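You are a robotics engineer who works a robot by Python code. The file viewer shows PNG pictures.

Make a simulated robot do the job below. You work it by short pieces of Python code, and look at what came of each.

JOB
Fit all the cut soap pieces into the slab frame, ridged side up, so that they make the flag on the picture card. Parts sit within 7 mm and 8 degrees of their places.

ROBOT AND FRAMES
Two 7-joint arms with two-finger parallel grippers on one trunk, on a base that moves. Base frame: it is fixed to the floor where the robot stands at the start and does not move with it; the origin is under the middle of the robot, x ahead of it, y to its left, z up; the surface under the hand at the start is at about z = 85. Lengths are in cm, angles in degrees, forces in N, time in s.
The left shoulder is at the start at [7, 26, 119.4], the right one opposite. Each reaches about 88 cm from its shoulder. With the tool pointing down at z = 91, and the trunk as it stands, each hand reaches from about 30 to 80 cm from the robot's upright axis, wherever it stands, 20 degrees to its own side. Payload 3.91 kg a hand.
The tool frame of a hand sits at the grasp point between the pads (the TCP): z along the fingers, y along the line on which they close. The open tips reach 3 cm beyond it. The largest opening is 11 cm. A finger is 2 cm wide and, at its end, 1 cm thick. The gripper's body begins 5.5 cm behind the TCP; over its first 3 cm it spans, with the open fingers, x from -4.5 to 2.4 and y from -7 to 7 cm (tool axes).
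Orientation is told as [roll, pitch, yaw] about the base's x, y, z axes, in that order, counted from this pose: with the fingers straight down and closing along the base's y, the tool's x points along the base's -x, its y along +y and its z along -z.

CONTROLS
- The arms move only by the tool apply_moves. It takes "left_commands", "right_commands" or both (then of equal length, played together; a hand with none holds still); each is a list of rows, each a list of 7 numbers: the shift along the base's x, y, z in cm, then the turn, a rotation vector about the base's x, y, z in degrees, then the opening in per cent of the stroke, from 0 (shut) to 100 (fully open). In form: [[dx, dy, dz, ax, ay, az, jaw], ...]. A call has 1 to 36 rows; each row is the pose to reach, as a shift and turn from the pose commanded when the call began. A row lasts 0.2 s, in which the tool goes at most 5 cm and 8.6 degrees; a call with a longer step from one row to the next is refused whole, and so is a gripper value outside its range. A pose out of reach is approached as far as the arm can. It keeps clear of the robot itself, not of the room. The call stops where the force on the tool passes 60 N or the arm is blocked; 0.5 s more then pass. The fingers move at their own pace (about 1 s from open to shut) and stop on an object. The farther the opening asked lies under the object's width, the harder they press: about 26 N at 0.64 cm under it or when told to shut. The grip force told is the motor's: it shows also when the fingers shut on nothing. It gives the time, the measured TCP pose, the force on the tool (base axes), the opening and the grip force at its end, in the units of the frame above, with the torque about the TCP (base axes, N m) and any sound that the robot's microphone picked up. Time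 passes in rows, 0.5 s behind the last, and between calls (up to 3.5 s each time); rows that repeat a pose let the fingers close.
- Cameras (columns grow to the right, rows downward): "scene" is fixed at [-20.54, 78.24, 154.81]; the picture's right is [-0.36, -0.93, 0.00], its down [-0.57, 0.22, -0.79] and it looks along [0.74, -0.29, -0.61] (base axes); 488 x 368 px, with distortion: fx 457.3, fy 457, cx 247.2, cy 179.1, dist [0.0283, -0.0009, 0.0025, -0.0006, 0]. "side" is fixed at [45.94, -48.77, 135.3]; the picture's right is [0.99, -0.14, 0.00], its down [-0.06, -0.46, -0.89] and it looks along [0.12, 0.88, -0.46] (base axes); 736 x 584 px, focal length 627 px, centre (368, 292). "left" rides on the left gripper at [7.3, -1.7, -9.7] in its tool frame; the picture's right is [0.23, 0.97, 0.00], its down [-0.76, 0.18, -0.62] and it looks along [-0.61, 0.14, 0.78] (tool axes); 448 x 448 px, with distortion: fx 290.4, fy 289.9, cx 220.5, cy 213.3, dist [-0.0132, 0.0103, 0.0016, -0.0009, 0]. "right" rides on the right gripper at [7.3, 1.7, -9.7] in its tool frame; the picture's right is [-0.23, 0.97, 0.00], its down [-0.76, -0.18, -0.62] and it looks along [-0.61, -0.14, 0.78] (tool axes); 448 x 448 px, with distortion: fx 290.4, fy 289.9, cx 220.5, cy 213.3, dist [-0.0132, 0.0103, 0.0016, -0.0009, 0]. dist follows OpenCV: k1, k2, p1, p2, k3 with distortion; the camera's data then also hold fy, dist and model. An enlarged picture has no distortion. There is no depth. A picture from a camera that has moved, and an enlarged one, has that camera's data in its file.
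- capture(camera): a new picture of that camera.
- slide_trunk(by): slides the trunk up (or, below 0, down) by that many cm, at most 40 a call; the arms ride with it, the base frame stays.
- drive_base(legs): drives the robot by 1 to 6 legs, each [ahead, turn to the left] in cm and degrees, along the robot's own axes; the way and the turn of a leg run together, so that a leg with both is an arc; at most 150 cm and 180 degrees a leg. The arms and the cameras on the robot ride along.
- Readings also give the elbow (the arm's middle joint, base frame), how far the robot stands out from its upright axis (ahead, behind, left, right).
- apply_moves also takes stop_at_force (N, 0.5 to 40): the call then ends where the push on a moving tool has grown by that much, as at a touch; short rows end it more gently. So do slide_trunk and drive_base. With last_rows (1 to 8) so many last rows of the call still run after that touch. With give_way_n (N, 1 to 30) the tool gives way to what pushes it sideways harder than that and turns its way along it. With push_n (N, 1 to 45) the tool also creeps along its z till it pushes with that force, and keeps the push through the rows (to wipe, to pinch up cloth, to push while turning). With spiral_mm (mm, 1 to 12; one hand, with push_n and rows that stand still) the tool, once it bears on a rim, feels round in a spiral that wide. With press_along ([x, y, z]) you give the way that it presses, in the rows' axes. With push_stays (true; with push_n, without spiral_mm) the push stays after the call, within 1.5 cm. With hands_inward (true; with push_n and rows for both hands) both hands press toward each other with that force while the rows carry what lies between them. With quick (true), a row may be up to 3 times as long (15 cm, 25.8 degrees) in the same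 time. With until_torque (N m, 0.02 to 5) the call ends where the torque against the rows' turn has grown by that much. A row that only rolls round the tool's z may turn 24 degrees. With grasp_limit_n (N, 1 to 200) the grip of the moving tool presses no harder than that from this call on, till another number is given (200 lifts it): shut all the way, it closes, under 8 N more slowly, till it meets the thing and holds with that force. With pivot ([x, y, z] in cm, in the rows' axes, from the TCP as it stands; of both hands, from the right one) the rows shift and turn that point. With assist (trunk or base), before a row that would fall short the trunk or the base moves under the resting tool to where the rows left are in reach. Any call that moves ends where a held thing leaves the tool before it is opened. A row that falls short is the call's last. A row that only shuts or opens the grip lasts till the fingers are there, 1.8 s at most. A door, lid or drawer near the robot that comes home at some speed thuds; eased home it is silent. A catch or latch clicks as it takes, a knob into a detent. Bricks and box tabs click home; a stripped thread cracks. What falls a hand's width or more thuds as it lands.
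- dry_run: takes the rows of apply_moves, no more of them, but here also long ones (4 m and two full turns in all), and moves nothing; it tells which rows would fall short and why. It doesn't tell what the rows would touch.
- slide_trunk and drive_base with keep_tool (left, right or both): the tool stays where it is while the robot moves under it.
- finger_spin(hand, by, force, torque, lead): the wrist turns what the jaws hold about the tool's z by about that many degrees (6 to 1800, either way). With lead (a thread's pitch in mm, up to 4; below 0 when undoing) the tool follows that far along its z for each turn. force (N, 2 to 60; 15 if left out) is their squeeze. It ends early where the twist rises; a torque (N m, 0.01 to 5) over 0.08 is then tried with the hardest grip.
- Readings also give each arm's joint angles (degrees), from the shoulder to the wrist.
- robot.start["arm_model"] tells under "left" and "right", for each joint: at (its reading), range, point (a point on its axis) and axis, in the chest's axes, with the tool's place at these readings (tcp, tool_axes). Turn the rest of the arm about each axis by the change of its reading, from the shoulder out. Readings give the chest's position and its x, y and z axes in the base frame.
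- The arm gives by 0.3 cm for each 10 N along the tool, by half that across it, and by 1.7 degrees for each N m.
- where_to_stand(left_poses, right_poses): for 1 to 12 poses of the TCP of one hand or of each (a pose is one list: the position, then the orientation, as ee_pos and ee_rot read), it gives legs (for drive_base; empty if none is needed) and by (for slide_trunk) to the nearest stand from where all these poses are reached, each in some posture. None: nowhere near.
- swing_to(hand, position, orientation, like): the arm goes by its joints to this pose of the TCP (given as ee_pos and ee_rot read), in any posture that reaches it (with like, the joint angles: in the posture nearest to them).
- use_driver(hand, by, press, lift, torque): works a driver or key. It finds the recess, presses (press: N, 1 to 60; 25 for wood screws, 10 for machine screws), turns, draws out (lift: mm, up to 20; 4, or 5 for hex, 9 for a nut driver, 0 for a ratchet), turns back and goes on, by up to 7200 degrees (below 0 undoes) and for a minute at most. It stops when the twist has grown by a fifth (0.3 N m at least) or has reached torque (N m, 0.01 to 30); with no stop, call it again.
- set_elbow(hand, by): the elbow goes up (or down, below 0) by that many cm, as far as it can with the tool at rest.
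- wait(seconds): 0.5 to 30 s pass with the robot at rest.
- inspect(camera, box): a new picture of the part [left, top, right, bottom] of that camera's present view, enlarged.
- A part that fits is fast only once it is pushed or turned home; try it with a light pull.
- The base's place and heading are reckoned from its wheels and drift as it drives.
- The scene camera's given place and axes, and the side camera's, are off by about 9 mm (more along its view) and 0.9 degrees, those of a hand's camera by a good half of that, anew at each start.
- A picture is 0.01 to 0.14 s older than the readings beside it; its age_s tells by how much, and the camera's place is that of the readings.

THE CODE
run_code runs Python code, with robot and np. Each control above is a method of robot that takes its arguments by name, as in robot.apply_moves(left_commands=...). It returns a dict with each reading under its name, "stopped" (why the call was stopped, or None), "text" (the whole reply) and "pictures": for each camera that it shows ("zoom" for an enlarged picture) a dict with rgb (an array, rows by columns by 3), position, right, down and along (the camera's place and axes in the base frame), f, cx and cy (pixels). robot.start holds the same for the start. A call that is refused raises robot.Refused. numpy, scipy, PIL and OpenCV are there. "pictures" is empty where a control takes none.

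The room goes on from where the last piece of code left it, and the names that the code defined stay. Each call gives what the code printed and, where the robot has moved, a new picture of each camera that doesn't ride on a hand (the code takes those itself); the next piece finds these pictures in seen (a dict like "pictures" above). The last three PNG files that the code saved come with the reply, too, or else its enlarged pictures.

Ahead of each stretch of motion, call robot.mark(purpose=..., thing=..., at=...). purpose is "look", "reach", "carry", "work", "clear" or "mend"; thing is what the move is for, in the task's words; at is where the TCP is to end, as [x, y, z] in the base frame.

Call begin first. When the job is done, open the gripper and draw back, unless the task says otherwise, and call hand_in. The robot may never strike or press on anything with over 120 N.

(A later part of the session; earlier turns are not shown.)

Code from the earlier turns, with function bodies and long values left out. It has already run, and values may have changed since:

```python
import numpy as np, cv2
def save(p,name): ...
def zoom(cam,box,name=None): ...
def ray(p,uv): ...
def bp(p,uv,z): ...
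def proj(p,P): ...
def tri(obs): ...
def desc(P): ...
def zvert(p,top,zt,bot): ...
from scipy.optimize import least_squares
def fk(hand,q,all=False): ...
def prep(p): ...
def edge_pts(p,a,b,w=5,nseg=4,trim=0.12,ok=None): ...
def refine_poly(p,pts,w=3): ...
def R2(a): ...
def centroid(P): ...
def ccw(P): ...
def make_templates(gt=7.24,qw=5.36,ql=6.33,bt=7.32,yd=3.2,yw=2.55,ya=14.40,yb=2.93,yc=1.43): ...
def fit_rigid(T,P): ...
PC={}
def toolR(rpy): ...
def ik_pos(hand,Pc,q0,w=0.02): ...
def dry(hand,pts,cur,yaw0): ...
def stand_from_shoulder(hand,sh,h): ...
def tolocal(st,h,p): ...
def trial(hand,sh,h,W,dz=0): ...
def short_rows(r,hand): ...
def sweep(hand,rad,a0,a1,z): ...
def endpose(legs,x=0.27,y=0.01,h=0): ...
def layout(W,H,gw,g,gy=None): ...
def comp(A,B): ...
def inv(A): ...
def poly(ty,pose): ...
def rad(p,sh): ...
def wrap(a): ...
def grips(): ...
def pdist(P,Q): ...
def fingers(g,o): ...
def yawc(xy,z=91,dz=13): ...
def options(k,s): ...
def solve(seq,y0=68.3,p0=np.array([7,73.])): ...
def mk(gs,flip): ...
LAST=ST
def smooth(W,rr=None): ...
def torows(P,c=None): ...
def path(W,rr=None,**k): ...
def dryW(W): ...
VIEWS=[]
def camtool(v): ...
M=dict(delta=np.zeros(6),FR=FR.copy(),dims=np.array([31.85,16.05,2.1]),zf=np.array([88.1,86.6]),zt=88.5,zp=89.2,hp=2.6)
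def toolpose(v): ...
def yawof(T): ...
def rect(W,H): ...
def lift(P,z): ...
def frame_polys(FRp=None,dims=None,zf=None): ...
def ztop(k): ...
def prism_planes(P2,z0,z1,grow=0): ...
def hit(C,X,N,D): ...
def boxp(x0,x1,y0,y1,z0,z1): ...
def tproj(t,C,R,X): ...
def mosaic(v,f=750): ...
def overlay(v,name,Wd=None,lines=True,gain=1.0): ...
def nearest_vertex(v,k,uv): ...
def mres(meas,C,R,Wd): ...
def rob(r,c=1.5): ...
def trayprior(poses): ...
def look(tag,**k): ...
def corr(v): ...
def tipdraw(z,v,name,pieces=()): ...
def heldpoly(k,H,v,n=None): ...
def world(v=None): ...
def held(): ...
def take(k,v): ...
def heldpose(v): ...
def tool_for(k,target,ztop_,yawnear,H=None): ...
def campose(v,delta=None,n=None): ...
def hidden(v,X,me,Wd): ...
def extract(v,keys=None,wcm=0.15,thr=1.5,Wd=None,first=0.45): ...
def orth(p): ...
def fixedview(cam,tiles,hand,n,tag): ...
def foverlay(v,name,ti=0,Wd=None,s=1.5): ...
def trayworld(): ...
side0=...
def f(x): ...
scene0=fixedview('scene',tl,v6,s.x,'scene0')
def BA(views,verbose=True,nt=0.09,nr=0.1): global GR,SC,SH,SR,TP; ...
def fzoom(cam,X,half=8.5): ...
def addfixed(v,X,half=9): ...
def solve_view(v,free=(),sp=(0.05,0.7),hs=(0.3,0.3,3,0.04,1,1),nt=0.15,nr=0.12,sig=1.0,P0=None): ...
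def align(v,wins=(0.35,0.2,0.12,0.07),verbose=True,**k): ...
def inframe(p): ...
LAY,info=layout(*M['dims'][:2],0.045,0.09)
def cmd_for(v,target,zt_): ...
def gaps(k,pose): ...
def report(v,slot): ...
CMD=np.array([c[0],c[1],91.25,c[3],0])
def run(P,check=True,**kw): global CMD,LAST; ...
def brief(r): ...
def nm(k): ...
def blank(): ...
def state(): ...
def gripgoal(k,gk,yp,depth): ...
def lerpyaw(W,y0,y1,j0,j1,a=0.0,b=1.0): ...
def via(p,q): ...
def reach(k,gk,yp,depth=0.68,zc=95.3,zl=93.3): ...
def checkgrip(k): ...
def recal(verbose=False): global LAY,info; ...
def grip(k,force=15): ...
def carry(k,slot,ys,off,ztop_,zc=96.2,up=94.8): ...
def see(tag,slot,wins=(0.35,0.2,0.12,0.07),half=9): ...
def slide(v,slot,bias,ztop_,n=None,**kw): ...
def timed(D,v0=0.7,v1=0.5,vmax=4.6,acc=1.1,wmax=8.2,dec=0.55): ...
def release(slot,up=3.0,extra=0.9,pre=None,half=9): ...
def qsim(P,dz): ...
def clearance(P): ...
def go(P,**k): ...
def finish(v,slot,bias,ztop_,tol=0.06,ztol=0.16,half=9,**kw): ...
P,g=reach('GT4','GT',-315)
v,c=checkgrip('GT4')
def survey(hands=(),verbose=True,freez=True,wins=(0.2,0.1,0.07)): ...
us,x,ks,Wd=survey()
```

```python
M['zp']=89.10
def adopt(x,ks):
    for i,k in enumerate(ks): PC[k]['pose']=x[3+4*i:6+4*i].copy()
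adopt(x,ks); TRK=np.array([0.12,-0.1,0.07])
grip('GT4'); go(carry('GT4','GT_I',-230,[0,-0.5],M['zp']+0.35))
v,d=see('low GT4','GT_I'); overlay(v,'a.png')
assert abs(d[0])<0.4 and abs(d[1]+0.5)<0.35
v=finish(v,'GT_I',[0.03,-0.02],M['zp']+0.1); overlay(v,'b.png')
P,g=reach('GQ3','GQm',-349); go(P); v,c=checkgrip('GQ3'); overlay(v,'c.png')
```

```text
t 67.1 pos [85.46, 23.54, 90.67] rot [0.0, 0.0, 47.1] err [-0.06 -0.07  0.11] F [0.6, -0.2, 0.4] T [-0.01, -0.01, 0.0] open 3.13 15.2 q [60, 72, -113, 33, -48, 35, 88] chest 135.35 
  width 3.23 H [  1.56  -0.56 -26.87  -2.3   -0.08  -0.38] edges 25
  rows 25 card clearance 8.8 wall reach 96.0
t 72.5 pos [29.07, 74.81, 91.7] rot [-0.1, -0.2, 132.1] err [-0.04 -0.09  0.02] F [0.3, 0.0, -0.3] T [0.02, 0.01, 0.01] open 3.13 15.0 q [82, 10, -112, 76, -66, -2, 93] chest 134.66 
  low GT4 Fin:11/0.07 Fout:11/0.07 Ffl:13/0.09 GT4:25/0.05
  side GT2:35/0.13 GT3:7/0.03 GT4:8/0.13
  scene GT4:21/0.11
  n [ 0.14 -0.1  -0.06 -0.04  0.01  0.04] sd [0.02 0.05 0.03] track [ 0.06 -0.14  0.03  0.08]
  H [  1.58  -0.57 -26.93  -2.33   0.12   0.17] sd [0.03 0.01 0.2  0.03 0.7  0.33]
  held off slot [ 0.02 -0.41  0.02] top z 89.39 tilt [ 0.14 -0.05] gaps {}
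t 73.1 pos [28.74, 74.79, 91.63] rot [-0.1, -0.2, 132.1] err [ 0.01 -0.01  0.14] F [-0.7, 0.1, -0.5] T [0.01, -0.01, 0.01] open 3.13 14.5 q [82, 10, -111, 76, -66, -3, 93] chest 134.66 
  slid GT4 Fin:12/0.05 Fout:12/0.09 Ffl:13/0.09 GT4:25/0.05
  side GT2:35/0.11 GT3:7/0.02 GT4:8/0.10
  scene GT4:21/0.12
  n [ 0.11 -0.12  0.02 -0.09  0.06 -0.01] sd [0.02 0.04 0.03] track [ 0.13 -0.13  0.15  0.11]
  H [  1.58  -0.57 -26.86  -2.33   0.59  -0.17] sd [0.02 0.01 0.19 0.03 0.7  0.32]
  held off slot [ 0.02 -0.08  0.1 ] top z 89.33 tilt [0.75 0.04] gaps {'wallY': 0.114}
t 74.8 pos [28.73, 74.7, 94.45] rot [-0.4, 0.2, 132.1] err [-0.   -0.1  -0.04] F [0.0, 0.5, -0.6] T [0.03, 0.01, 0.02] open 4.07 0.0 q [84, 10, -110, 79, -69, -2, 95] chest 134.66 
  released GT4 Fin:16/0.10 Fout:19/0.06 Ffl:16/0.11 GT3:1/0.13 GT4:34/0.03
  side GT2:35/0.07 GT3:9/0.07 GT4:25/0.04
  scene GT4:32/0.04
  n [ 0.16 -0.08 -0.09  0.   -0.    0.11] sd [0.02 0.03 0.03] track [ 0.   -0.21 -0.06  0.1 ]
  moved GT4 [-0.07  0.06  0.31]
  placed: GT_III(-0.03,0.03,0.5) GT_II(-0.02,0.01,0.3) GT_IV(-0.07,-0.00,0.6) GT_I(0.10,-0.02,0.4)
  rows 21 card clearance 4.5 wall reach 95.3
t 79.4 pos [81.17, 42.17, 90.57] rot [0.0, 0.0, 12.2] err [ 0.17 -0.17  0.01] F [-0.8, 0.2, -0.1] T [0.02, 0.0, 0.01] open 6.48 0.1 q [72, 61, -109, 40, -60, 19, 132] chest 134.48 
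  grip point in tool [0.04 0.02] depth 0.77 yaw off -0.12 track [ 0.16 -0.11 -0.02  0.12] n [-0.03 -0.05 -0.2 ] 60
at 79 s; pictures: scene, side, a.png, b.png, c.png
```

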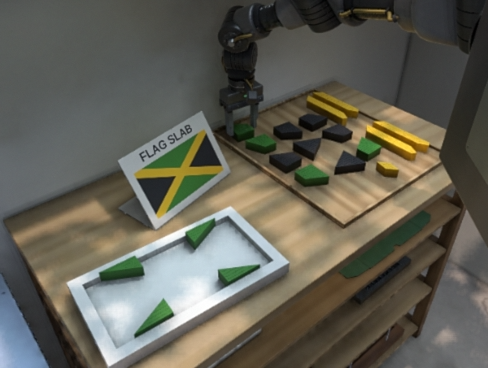

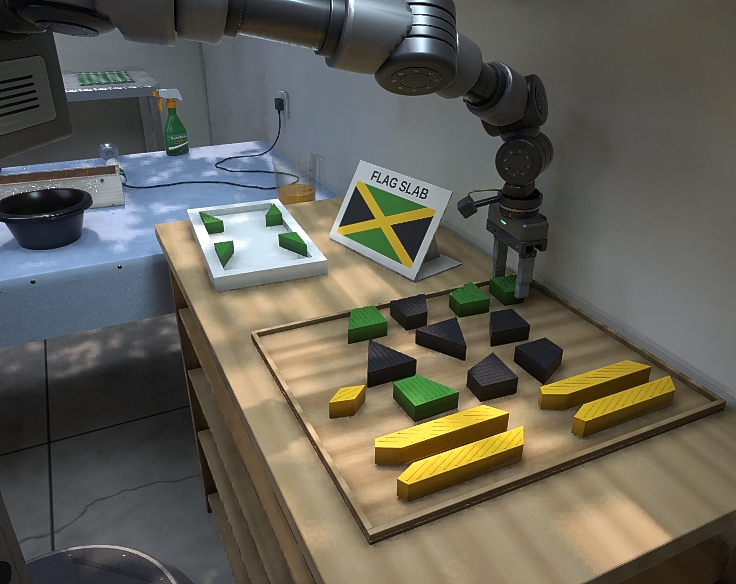

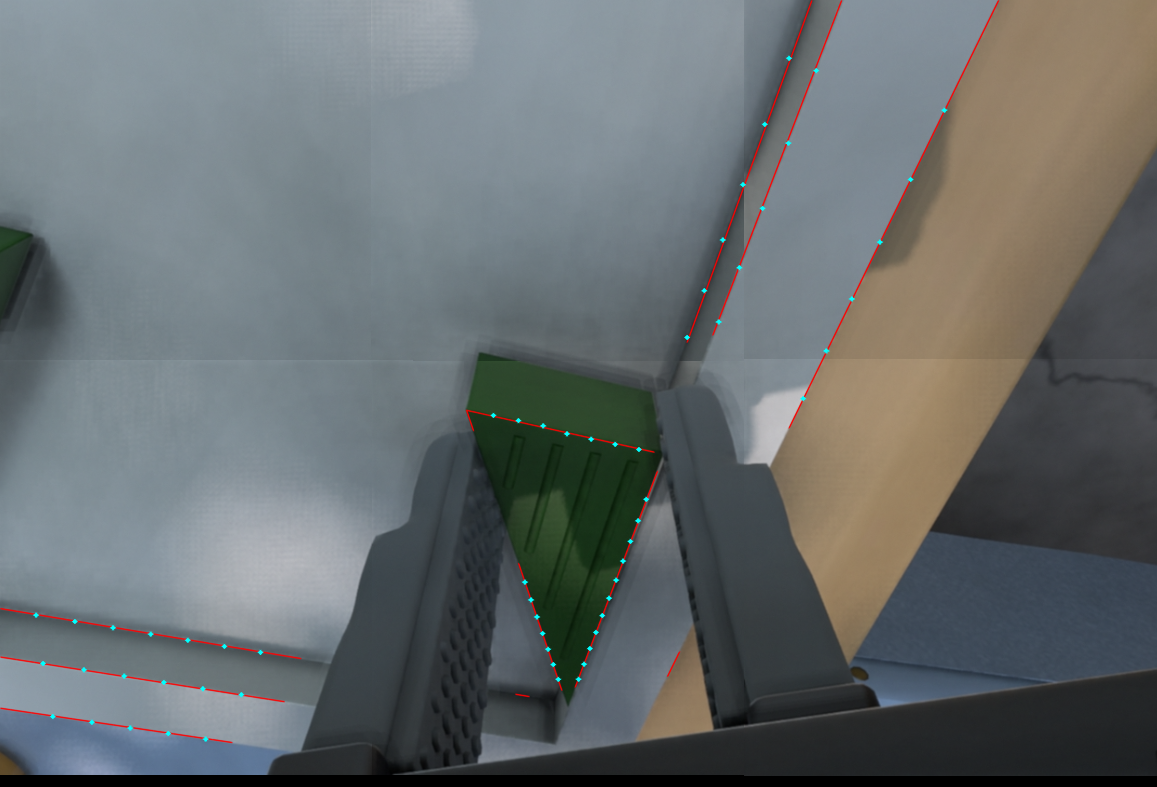

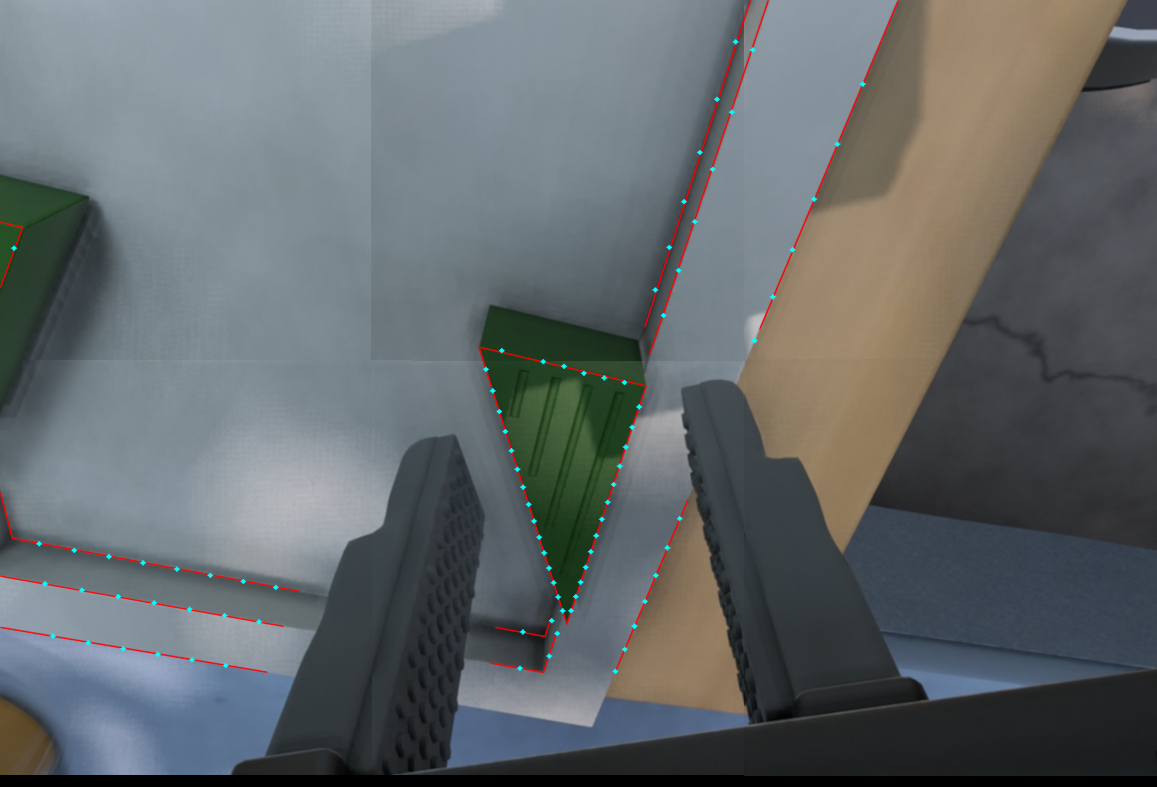

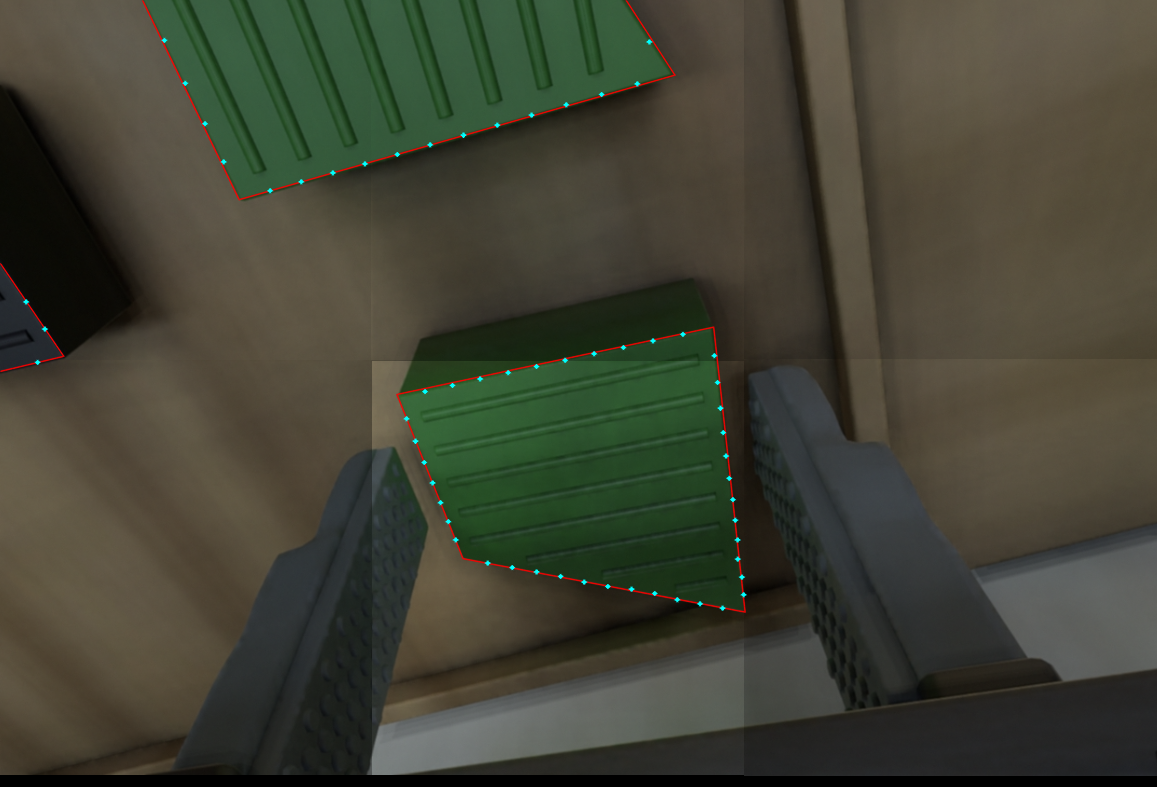

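```python
def depth(k): return 3+PC[k]['H'][3]
grip('GQ3'); k='GQ3'; go(carry(k,'GQ_IV',-166,[-0.5,0.5],M['zp']+depth(k)+0.5))
v,d=see('low GQ3','GQ_IV'); overlay(v,'c.png'); foverlay(v['fx'][0],'a.png'); foverlay(v['fx'][1],'b.png')
```

```text
t 80.6 pos [81.14, 42.22, 90.66] rot [0.0, 0.0, 12.2] err [ 0.14 -0.12  0.1 ] F [-0.2, 0.3, -0.3] T [0.07, -0.02, 0.01] open 5.32 14.6 q [72, 61, -108, 40, -60, 19, 132] chest 134.48 
  width 5.39 H [ 0.34  0.21 90.61 -2.27  0.59  1.19] edges 26
  rows 30 card clearance 4.5 wall reach 95.3
t 87.0 pos [41.22, 73.92, 92.61] rot [0.0, 0.1, -165.4] err [ 0.08 -0.03  0.08] F [1.1, 0.4, -1.8] T [-0.01, 0.01, 0.02] open 5.35 15.1 q [85, 21, -116, 73, -62, 3, 18] chest 134.65 
  low GQ3 Fin:24/0.07 Fout:22/0.02 Ffl:9/0.05 GT1:15/0.09 GQ3:26/0.05 GT3:27/0.10
  side GT1:35/0.07 GT2:34/0.06 GQ3:22/0.16 GT4:9/0.01
  scene GT1:16/0.02 GQ3:25/0.20 GT3:16/0.12
  n [-0.01  0.03  0.01 -0.11  0.04  0.06] sd [0.01 0.02 0.01] track [ 0.17 -0.16 -0.02  0.  ]
  H [ 0.39  0.23 90.09 -2.33  0.18  0.54] sd [0.01 0.01 0.18 0.01 0.32 0.18]
  moved GT3 [-0.03 -0.04  0.08]
  held off slot [-0.6   0.5  -0.52] top z 90.19 tilt [-0.62  0.2 ] gaps {}
at 87 s; pictures: scene, side, c.png, a.png, b.png
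```

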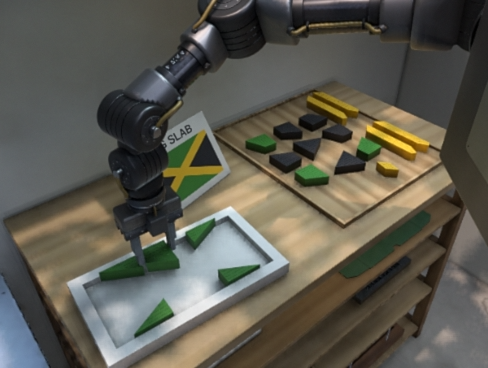

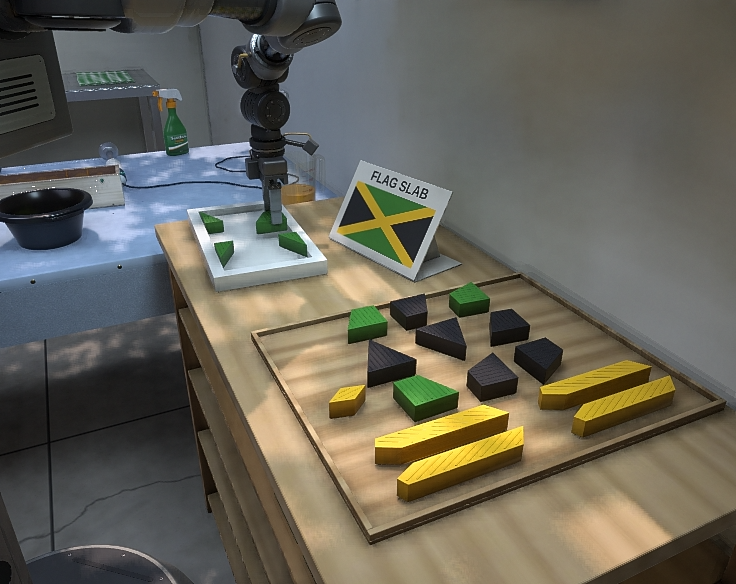

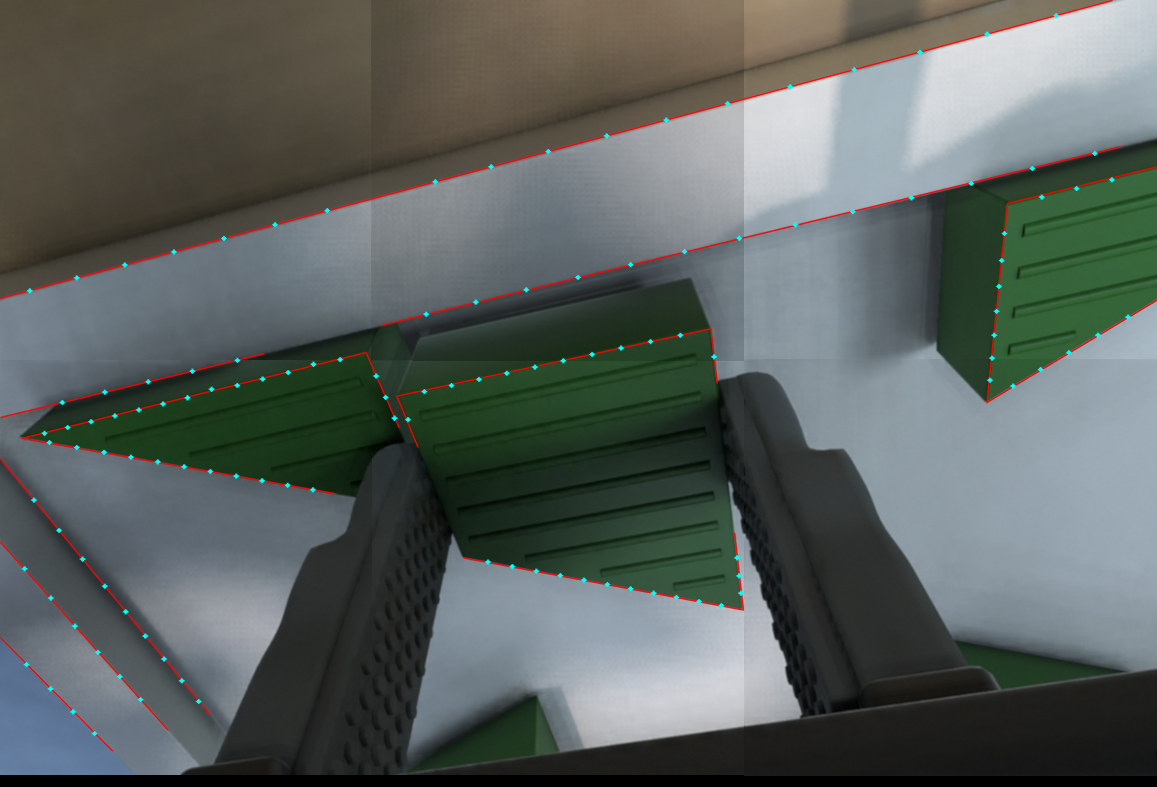

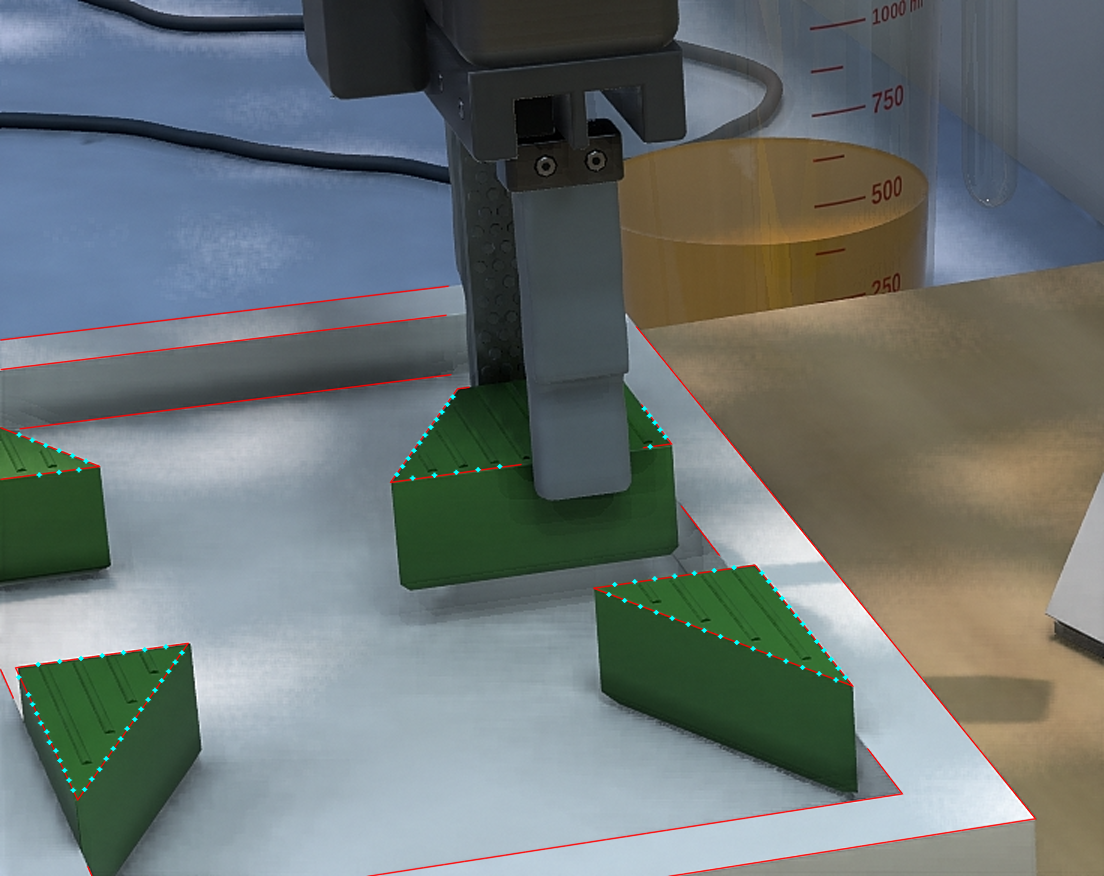

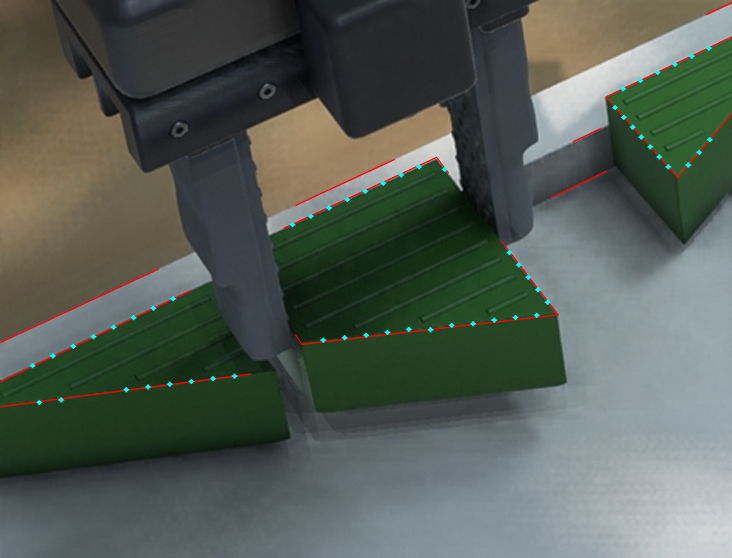

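```python
v=finish(v,'GQ_IV',[0.02,0.02],M['zp']+depth('GQ3')+0.2,extra=0.8); overlay(v,'c.png'); foverlay(v['fx'][0],'a.png'); foverlay(v['fx'][1],'b.png')
```

```text
t 87.8 pos [41.57, 74.55, 92.45] rot [0.0, 0.1, -164.9] err [ 0.13 -0.13  0.13] F [0.1, 0.7, -0.9] T [-0.02, 0.01, 0.01] open 5.35 14.8 q [85, 20, -116, 70, -62, 4, 16] chest 134.65 
  slid GQ3 Fin:20/0.03 Fout:23/0.04 Ffl:9/0.04 GT1:13/0.09 GQ3:26/0.06 GT3:23/0.04
  side GT1:35/0.09 GT2:34/0.06 GQ3:21/0.15 GT4:9/0.02
  scene GT1:16/0.02 GQ3:25/0.24 GT3:16/0.14
  n [ 0.08  0.02 -0.01 -0.08  0.06  0.09] sd [0.01 0.02 0.01] track [ 0.17 -0.15  0.09 -0.07]
  H [ 0.39  0.23 90.14 -2.32  0.21  0.54] sd [0.01 0.01 0.17 0.01 0.33 0.18]
  moved GT3 [-0.01  0.01 -0.59]
  held off slot [ 0.03  0.02 -0.03] top z 90.08 tilt [-0.62  0.24] gaps {'wallY': 0.059, 'GT3': -0.036}
t 89.4 pos [41.4, 74.45, 95.31] rot [0.0, 0.1, -164.9] err [-0.04 -0.23 -0.01] F [-0.3, 0.2, 0.1] T [0.0, 0.0, -0.02] open 6.19 0.0 q [88, 21, -115, 74, -65, 5, 18] chest 134.64 
  released GQ3 Fin:18/0.05 Fout:29/0.06 Ffl:8/0.03 GT1:19/0.12 GQ3:40/0.03 GT3:33/0.11
  side GT1:35/0.07 GT2:34/0.07 GQ3:36/0.16 GT3:15/0.18 GT4:10/0.04
  scene GT1:16/0.03 GQ3:38/0.18 GT3:25/0.07
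  n [ 0.17 -0.08 -0.11 -0.13  0.01  0.05] sd [0.01 0.01 0.01] track [ 0.08 -0.22  0.07 -0.09]
  moved GT3 [-0.01  0.09 -0.18]
  placed: GT_III(-0.04,0.04,0.6) GT_II(-0.00,0.03,0.4) GQ_IV(0.04,0.02,-0.3) GT_IV(-0.00,0.02,-0.1) GT_I(0.07,-0.03,0.3)
at 89 s; pictures: scene, side, c.png, a.png, b.png
```

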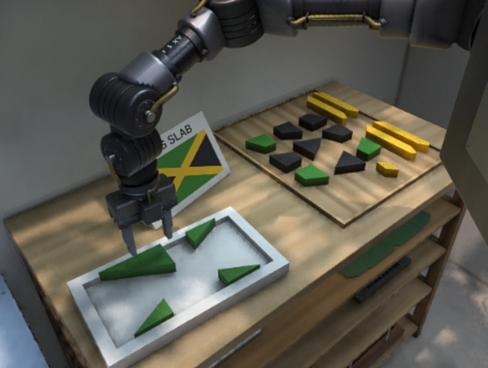

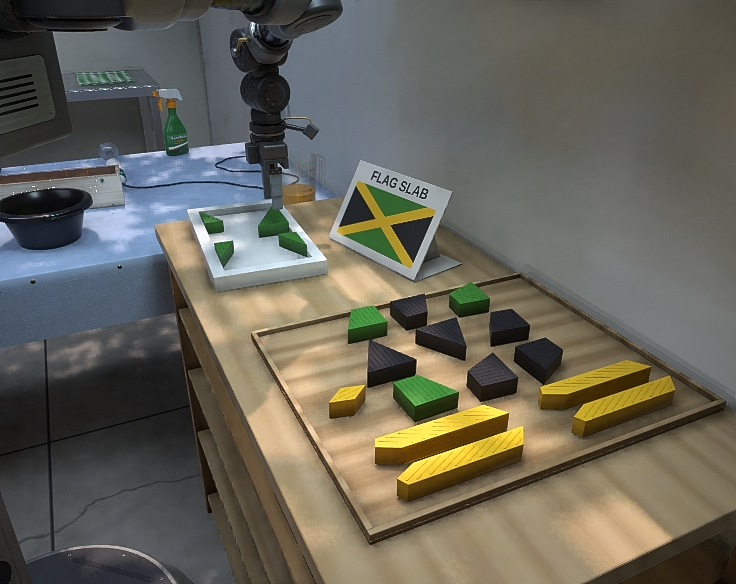

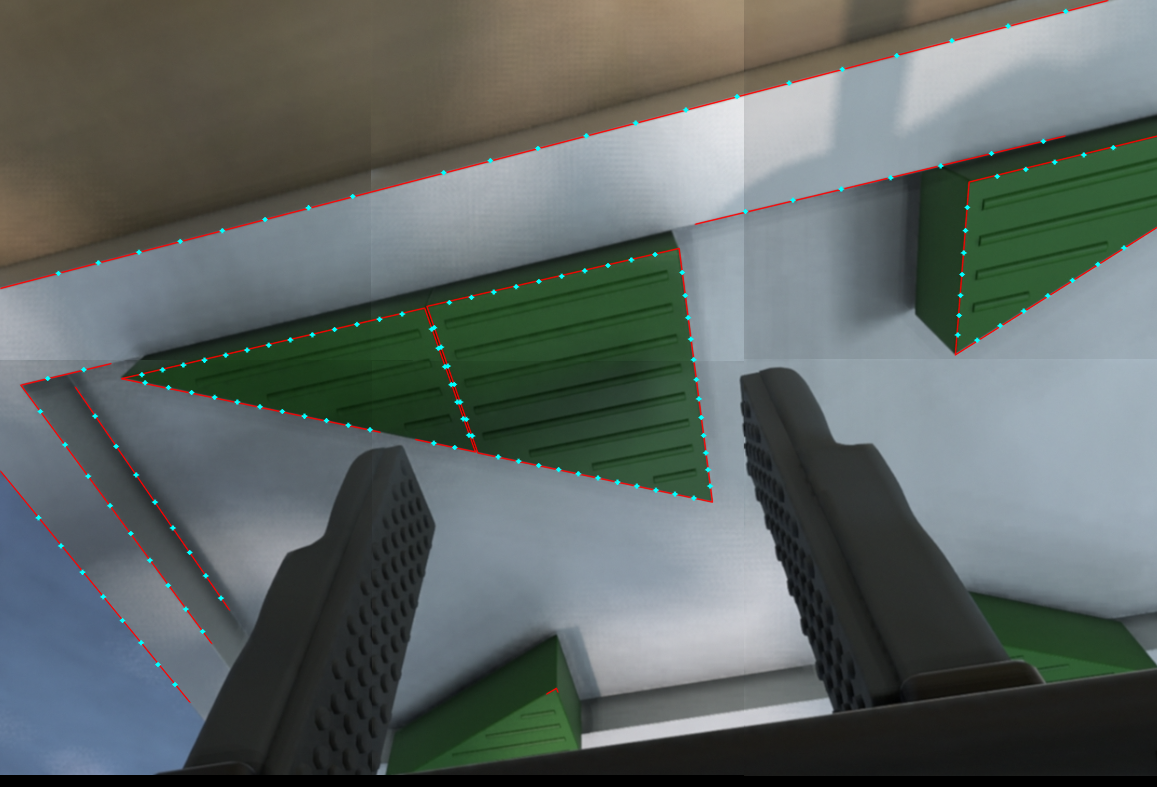

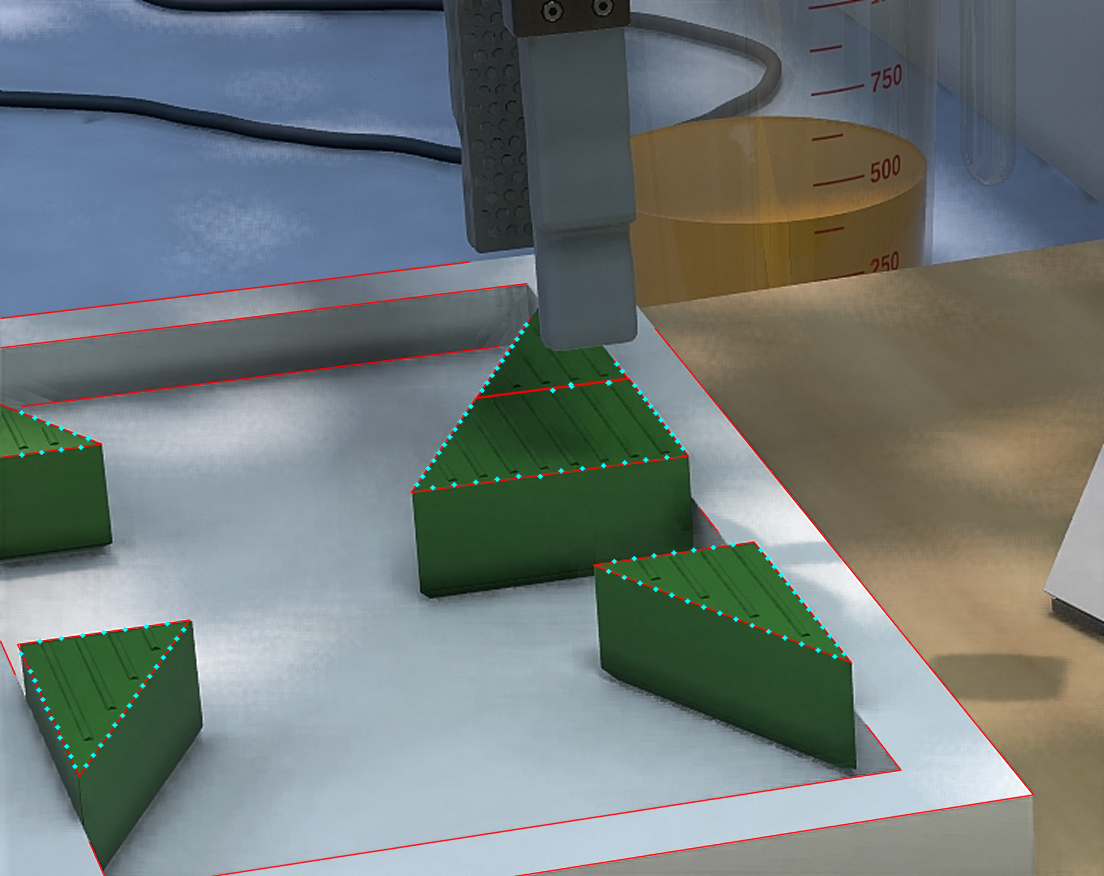

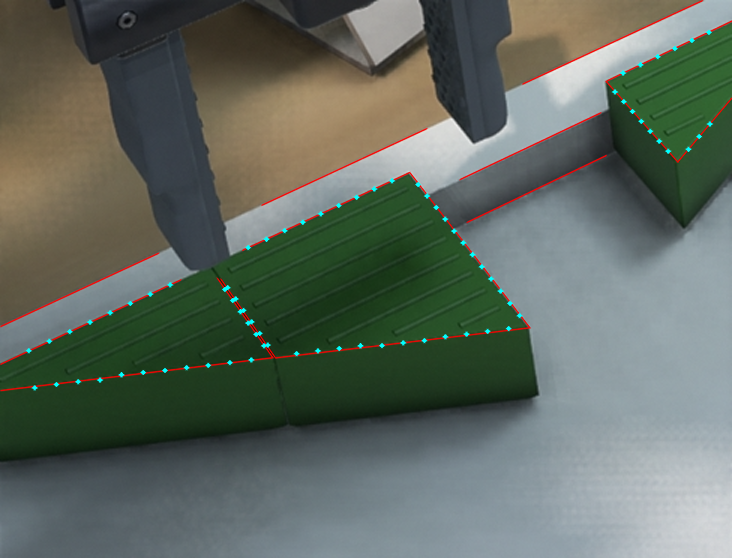

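```python
def fetch(k,gk,yp,dep=0.68,**kw):
    P,g=reach(k,gk,yp,dep,**kw); go(P); v,c=checkgrip(k)
    assert abs(c[0])<0.4 and abs(c[1])<0.4 and 0.52<3-c[2]<0.92, 'grip pose'
    return grip(k)
k='GQ1'; fetch(k,'GQm',-166); go(carry(k,'GQ_II',14,[0.5,-0.5],M['zp']+depth(k)+0.5))
v,d=see('low '+k,'GQ_II'); overlay(v,'a.png')
assert abs(d[0]-0.5)<0.35 and abs(d[1]+0.5)<0.35
v=finish(v,'GQ_II',[-0.03,-0.02],M['zp']+depth(k)+0.2,extra=0.8); overlay(v,'c.png')
```

```text
rows 16 card clearance 8.0 wall reach 74.0
t 92.8 pos [56.36, 33.92, 90.74] rot [-0.3, 0.1, -163.7] err [0.17 0.01 0.18] F [0.2, 0.5, 0.1] T [-0.01, -0.02, -0.02] open 6.44 0.0 q [83, 85, -127, 117, -50, -19, -12] chest 134.69 
  grip point in tool [-0.14 -0.01] depth 0.63 yaw off 0.17 track [ 0.25 -0.08  0.12 -0.17] n [ 0.01  0.01 -0.12] 72
t 94.6 pos [56.43, 33.88, 90.6] rot [-0.3, 0.1, -163.7] err [ 0.24 -0.03  0.04] F [-0.3, 0.3, 0.5] T [0.04, 0.03, 0.01] open 5.37 14.9 q [83, 85, -127, 117, -50, -19, -12] chest 134.69 
  width 5.39 H [ 0.57  0.21 90.36 -2.39  0.73  0.02] edges 27
  rows 29 card clearance 14.6 wall reach 74.0
t 100.8 pos [32.07, 66.56, 92.72] rot [-0.1, 0.1, 14.9] err [ 0.14 -0.3   0.19] F [-0.4, 0.5, -1.0] T [-0.01, 0.02, -0.01] open 5.37 15.0 q [86, 21, -116, 98, -63, -8, -140] chest 134.63 
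  low GQ1 Fin:18/0.08 Fout:22/0.03 Ffl:9/0.31 GT2:25/0.06 GQ1:27/0.04 GT4:14/0.12
  side GT1:5/0.06 GT2:35/0.16 GQ1:26/0.33 GQ3:30/0.19 GT3:33/0.02 GT4:25/0.05
  scene GT2:15/0.06 GQ1:4/0.04 GQ3:1/0.23 GT4:10/0.07
  n [ 0.03 -0.12 -0.05  0.07 -0.1   0.03] sd [0.01 0.02 0.01] track [ 0.13 -0.28  0.09 -0.03]
  H [ 0.54  0.22 89.96 -2.33  0.65  0.74] sd [0.01 0.01 0.18 0.02 0.35 0.24]
  moved GT2 [ 0.02  0.03 -0.4 ]
  moved GT3 [ 0.01 -0.03 -0.07]
  held off slot [ 0.35 -0.42 -0.44] top z 90.29 tilt [ 0.89 -0.5 ] gaps {'wallY': 0.439, 'GT2': 0.419}
t 101.6 pos [31.85, 66.36, 92.31] rot [0.0, 0.1, 15.3] err [ 0.2  -0.02  0.1 ] F [-0.4, -0.7, -1.1] T [0.04, 0.0, -0.02] open 5.37 14.9 q [85, 21, -117, 99, -62, -9, -140] chest 134.63 
  slid GQ1 Fin:18/0.09 Fout:23/0.02 Ffl:9/0.32 GT2:23/0.03 GQ1:27/0.02 GT4:13/0.09
  side GT1:5/0.04 GT2:27/0.18 GQ1:26/0.26 GQ3:31/0.19 GT3:34/0.02 GT4:22/0.06
  scene GT2:5/0.04 GQ1:5/0.20 GQ3:2/0.12 GT4:10/0.10
  n [ 0.02 -0.08 -0.03  0.09 -0.07  0.04] sd [0.01 0.02 0.01] track [ 0.18 -0.14  0.1   0.01]
  H [ 0.54  0.23 89.89 -2.33  0.77  0.86] sd [0.01 0.01 0.19 0.02 0.36 0.23]
  held off slot [ 0.11 -0.1  -0.03] top z 89.99 tilt [ 1.08 -0.62] gaps {'wallY': 0.14, 'GT2': 0.163}
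t 102.1 pos [31.69, 66.19, 92.32] rot [0.0, 0.1, 15.3] err [ 0.08 -0.04  0.13] F [0.0, 0.6, -0.5] T [0.0, 0.04, -0.03] open 5.37 14.7 q [85, 21, -117, 99, -62, -9, -140] chest 134.63 
t 103.9 pos [31.67, 66.18, 95.33] rot [0.0, 0.1, 15.3] err [ 0.06 -0.05  0.14] F [-0.3, -0.2, 1.0] T [0.01, 0.01, 0.01] open 6.15 0.1 q [88, 22, -115, 102, -65, -7, -138] chest 134.62 
  released GQ1 Fin:19/0.06 Fout:30/0.02 Ffl:8/0.46 GT2:32/0.11 GQ1:40/0.07 GQ3:6/0.04 GT4:19/0.15
  side GT1:5/0.04 GT2:35/0.16 GQ1:40/0.07 GQ3:31/0.17 GT3:32/0.03 GT4:24/0.06
  scene GT2:21/0.05 GQ1:24/0.11 GQ3:4/0.09 GT4:11/0.08
  n [-0.12  0.04 -0.1   0.06 -0.04  0.04] sd [0.01 0.01 0.01] track [ 0.14 -0.05  0.07 -0.01]
  moved GT2 [-0.   -0.05 -0.02]
  moved GQ1 [-0.02  0.03  0.66]
  placed: GT_III(-0.02,0.05,0.5) GT_II(-0.01,0.01,-0.0) GQ_II(0.00,-0.01,0.7) GQ_IV(0.04,-0.01,-0.1) GT_IV(-0.06,0.02,-0.2) GT_I(0.09,-0.04,0.6)
at 104 s; pictures: scene, side, a.png, c.png
```

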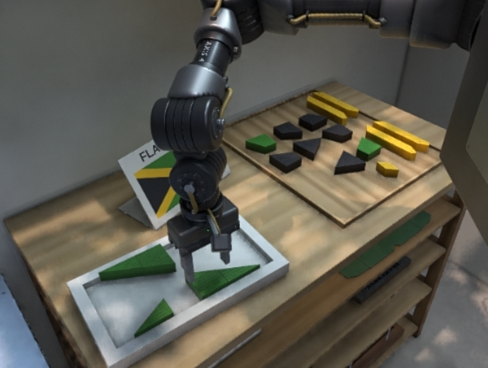

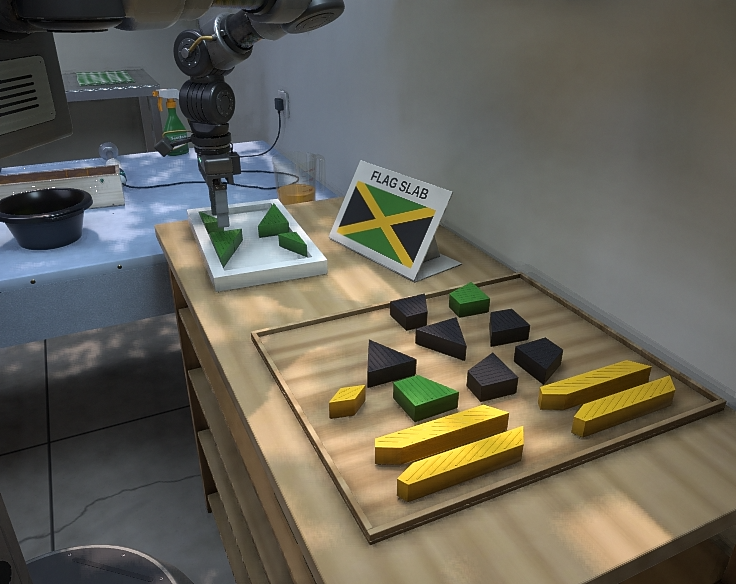

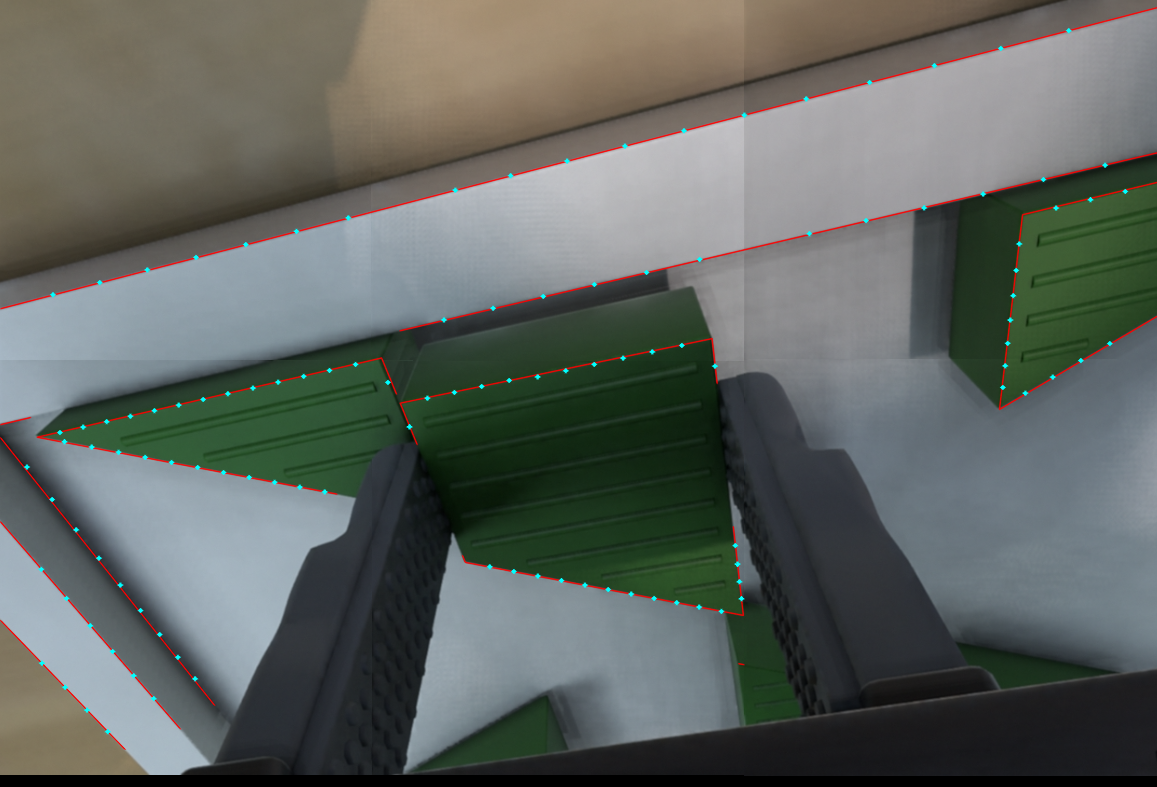

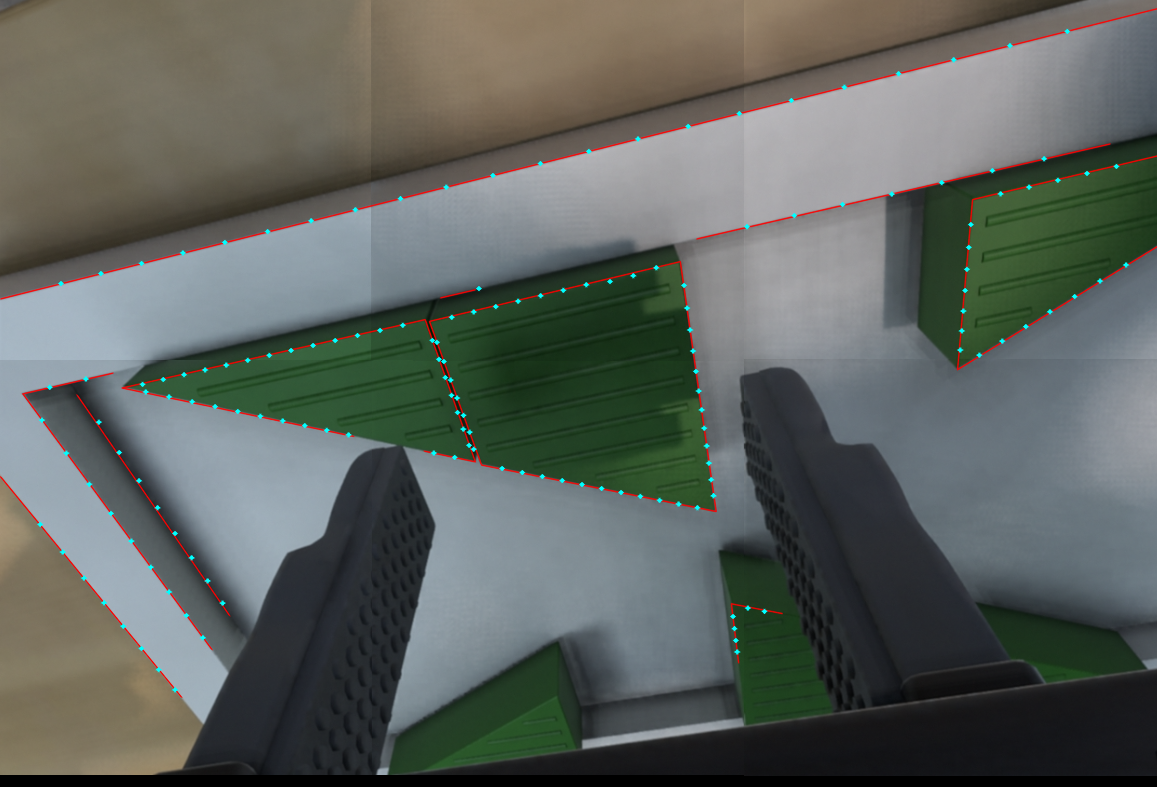

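```python
TSET=np.array([0.15,-0.125,0.10]); TK=np.array([0.4,0.1,0.3])
def cmd_pred(v,target,zt_):
    c=cmd_for(v,target,zt_); e=corr(v)[:3]; c[:3]+=e-(TSET+TK*(e-TSET)); return c
def slide(v,slot,bias,ztop_,n=None,pred=True,**kw):
    c=(cmd_pred if pred else cmd_for)(v,LAY[slot]+np.r_[bias,0],ztop_); L=np.linalg.norm(c[:3]-CMD[:3]); n=n or (2 if L<0.3 else 3)
    return run([CMD+(c-CMD)*(1-(1-(i+1)/n)**1.6) for i in range(n)],**kw)
_align=align
def align(v,**k):
    act=held() or ([j for j in PC if PC[j].get('sp')==(0.15,2)]+[None])[0]
    for j,q in PC.items():
        if q['where']=='placed' and j!=act and act:
            A=world(v)[act][:,:2]
            q['sp']=(0.05,0.7) if pdist(A,poly(q['type'],q['pose']))<1.0 else (0.008,0.1)
    _align(v,**k)
def resurvey(n=1,verbose=True):
    hs=[u for u in VIEWS if u['tag'].startswith('released')][-n:]
    us,x,ks,Wd=survey(hs,verbose=False,freez=False); adopt(x,ks)
    if verbose: print('  frame shift',x[:3].round(3)); state()
    return us,Wd
k='GQ4'; fetch(k,'GQ',-161); resurvey()
def best_bias(k,slot,y=None):
    """shift along the frame that evens out the two side gaps"""
    best=None
    for bx in np.arange(-0.2,0.2,0.005):
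        g=gaps(k,LAY[slot]+[bx,y,0]); m=min(b for a,b in g.items() if not a.startswith('wall'))
        if best is None or m>best[0]: best=(m,bx,g)
    print('  best',round(best[1],3),best[2]); return best[1]
bx=best_bias(k,'GQ_I',-0.3)
go(carry(k,'GQ_I',-166,[bx,-0.3],M['zp']+2.67+0.5))
v,d=see('hover '+k,'GQ_I'); overlay(v,'c.png'); foverlay(v['fx'][1],'b.png')
```

```text
rows 28 card clearance 17.1 wall reach 72.4
t 109.8 pos [60.6, 14.57, 90.53] rot [-0.2, 0.1, -159.1] err [-0.07 -0.15 -0.03] F [-0.2, -0.1, -0.3] T [0.02, 0.02, -0.01] open 6.46 0.0 q [84, 114, -129, 110, -46, -11, -52] chest 134.12 
  grip point in tool [ 0.11 -0.  ] depth 0.74 yaw off -0.21 track [ 0.02 -0.15  0.01  0.21] n [ 0.18  0.06 -0.05] 90
t 111.0 pos [60.63, 14.6, 90.56] rot [-0.2, 0.1, -159.1] err [-0.04 -0.12  0.  ] F [0.5, -0.1, 0.3] T [-0.02, -0.03, -0.03] open 5.41 14.9 q [84, 114, -129, 110, -46, -11, -52] chest 134.12 
  width 5.39 H [ -0.43   0.2  -89.87  -2.27   0.07   0.91] edges 27
  frame shift [ 0.   -0.   -0.02]
  placed: GT_III(-0.03,0.03,0.5) GT_II(-0.03,0.00,-0.1) GQ_II(-0.01,-0.02,0.7) GQ_IV(0.03,0.00,-0.2) GT_IV(0.00,0.00,-0.1) GT_I(0.09,-0.04,0.5)
  best 0.055 {'wallY': 0.345, 'GQ1': 0.111, 'GT4': 0.113}
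  rows 21 card clearance 16.4 wall reach 72.4
t 115.6 pos [30.62, 71.51, 94.56] rot [-0.2, -0.2, -164.8] err [ 0.06 -0.12  0.09] F [0.9, 0.6, -0.9] T [-0.01, 0.04, 0.03] open 5.37 15.0 q [84, 17, -108, 88, -70, -5, 35] chest 134.16 
  hover GQ4 Fin:6/0.03 Fout:13/0.04 Ffl:7/0.01 GT2:21/0.12 GQ1:20/0.06 GT4:19/0.04 GQ4:26/0.03
  side GT2:35/0.16 GQ1:40/0.09 GQ3:21/0.14 GT3:27/0.12 GT4:16/0.12 GQ4:26/0.16
  scene GT2:11/0.08 GQ1:21/0.08 GT4:27/0.10 GQ4:12/0.23
  n [ 0.16 -0.08 -0.08 -0.12  0.14  0.05] sd [0.01 0.02 0.01] track [ 0.12 -0.27 -0.01  0.15]
  H [ -0.44   0.19 -90.54  -2.28  -0.36   0.39] sd [0.01 0.01 0.17 0.02 0.32 0.24]
  held off slot [-0.08 -0.26 -0.53] top z 92.18 tilt [ 0.03 -0.44] gaps {'wallY': 0.28, 'GQ1': -0.063, 'GT4': 0.225}
at 116 s; pictures: scene, side, c.png, b.png
```

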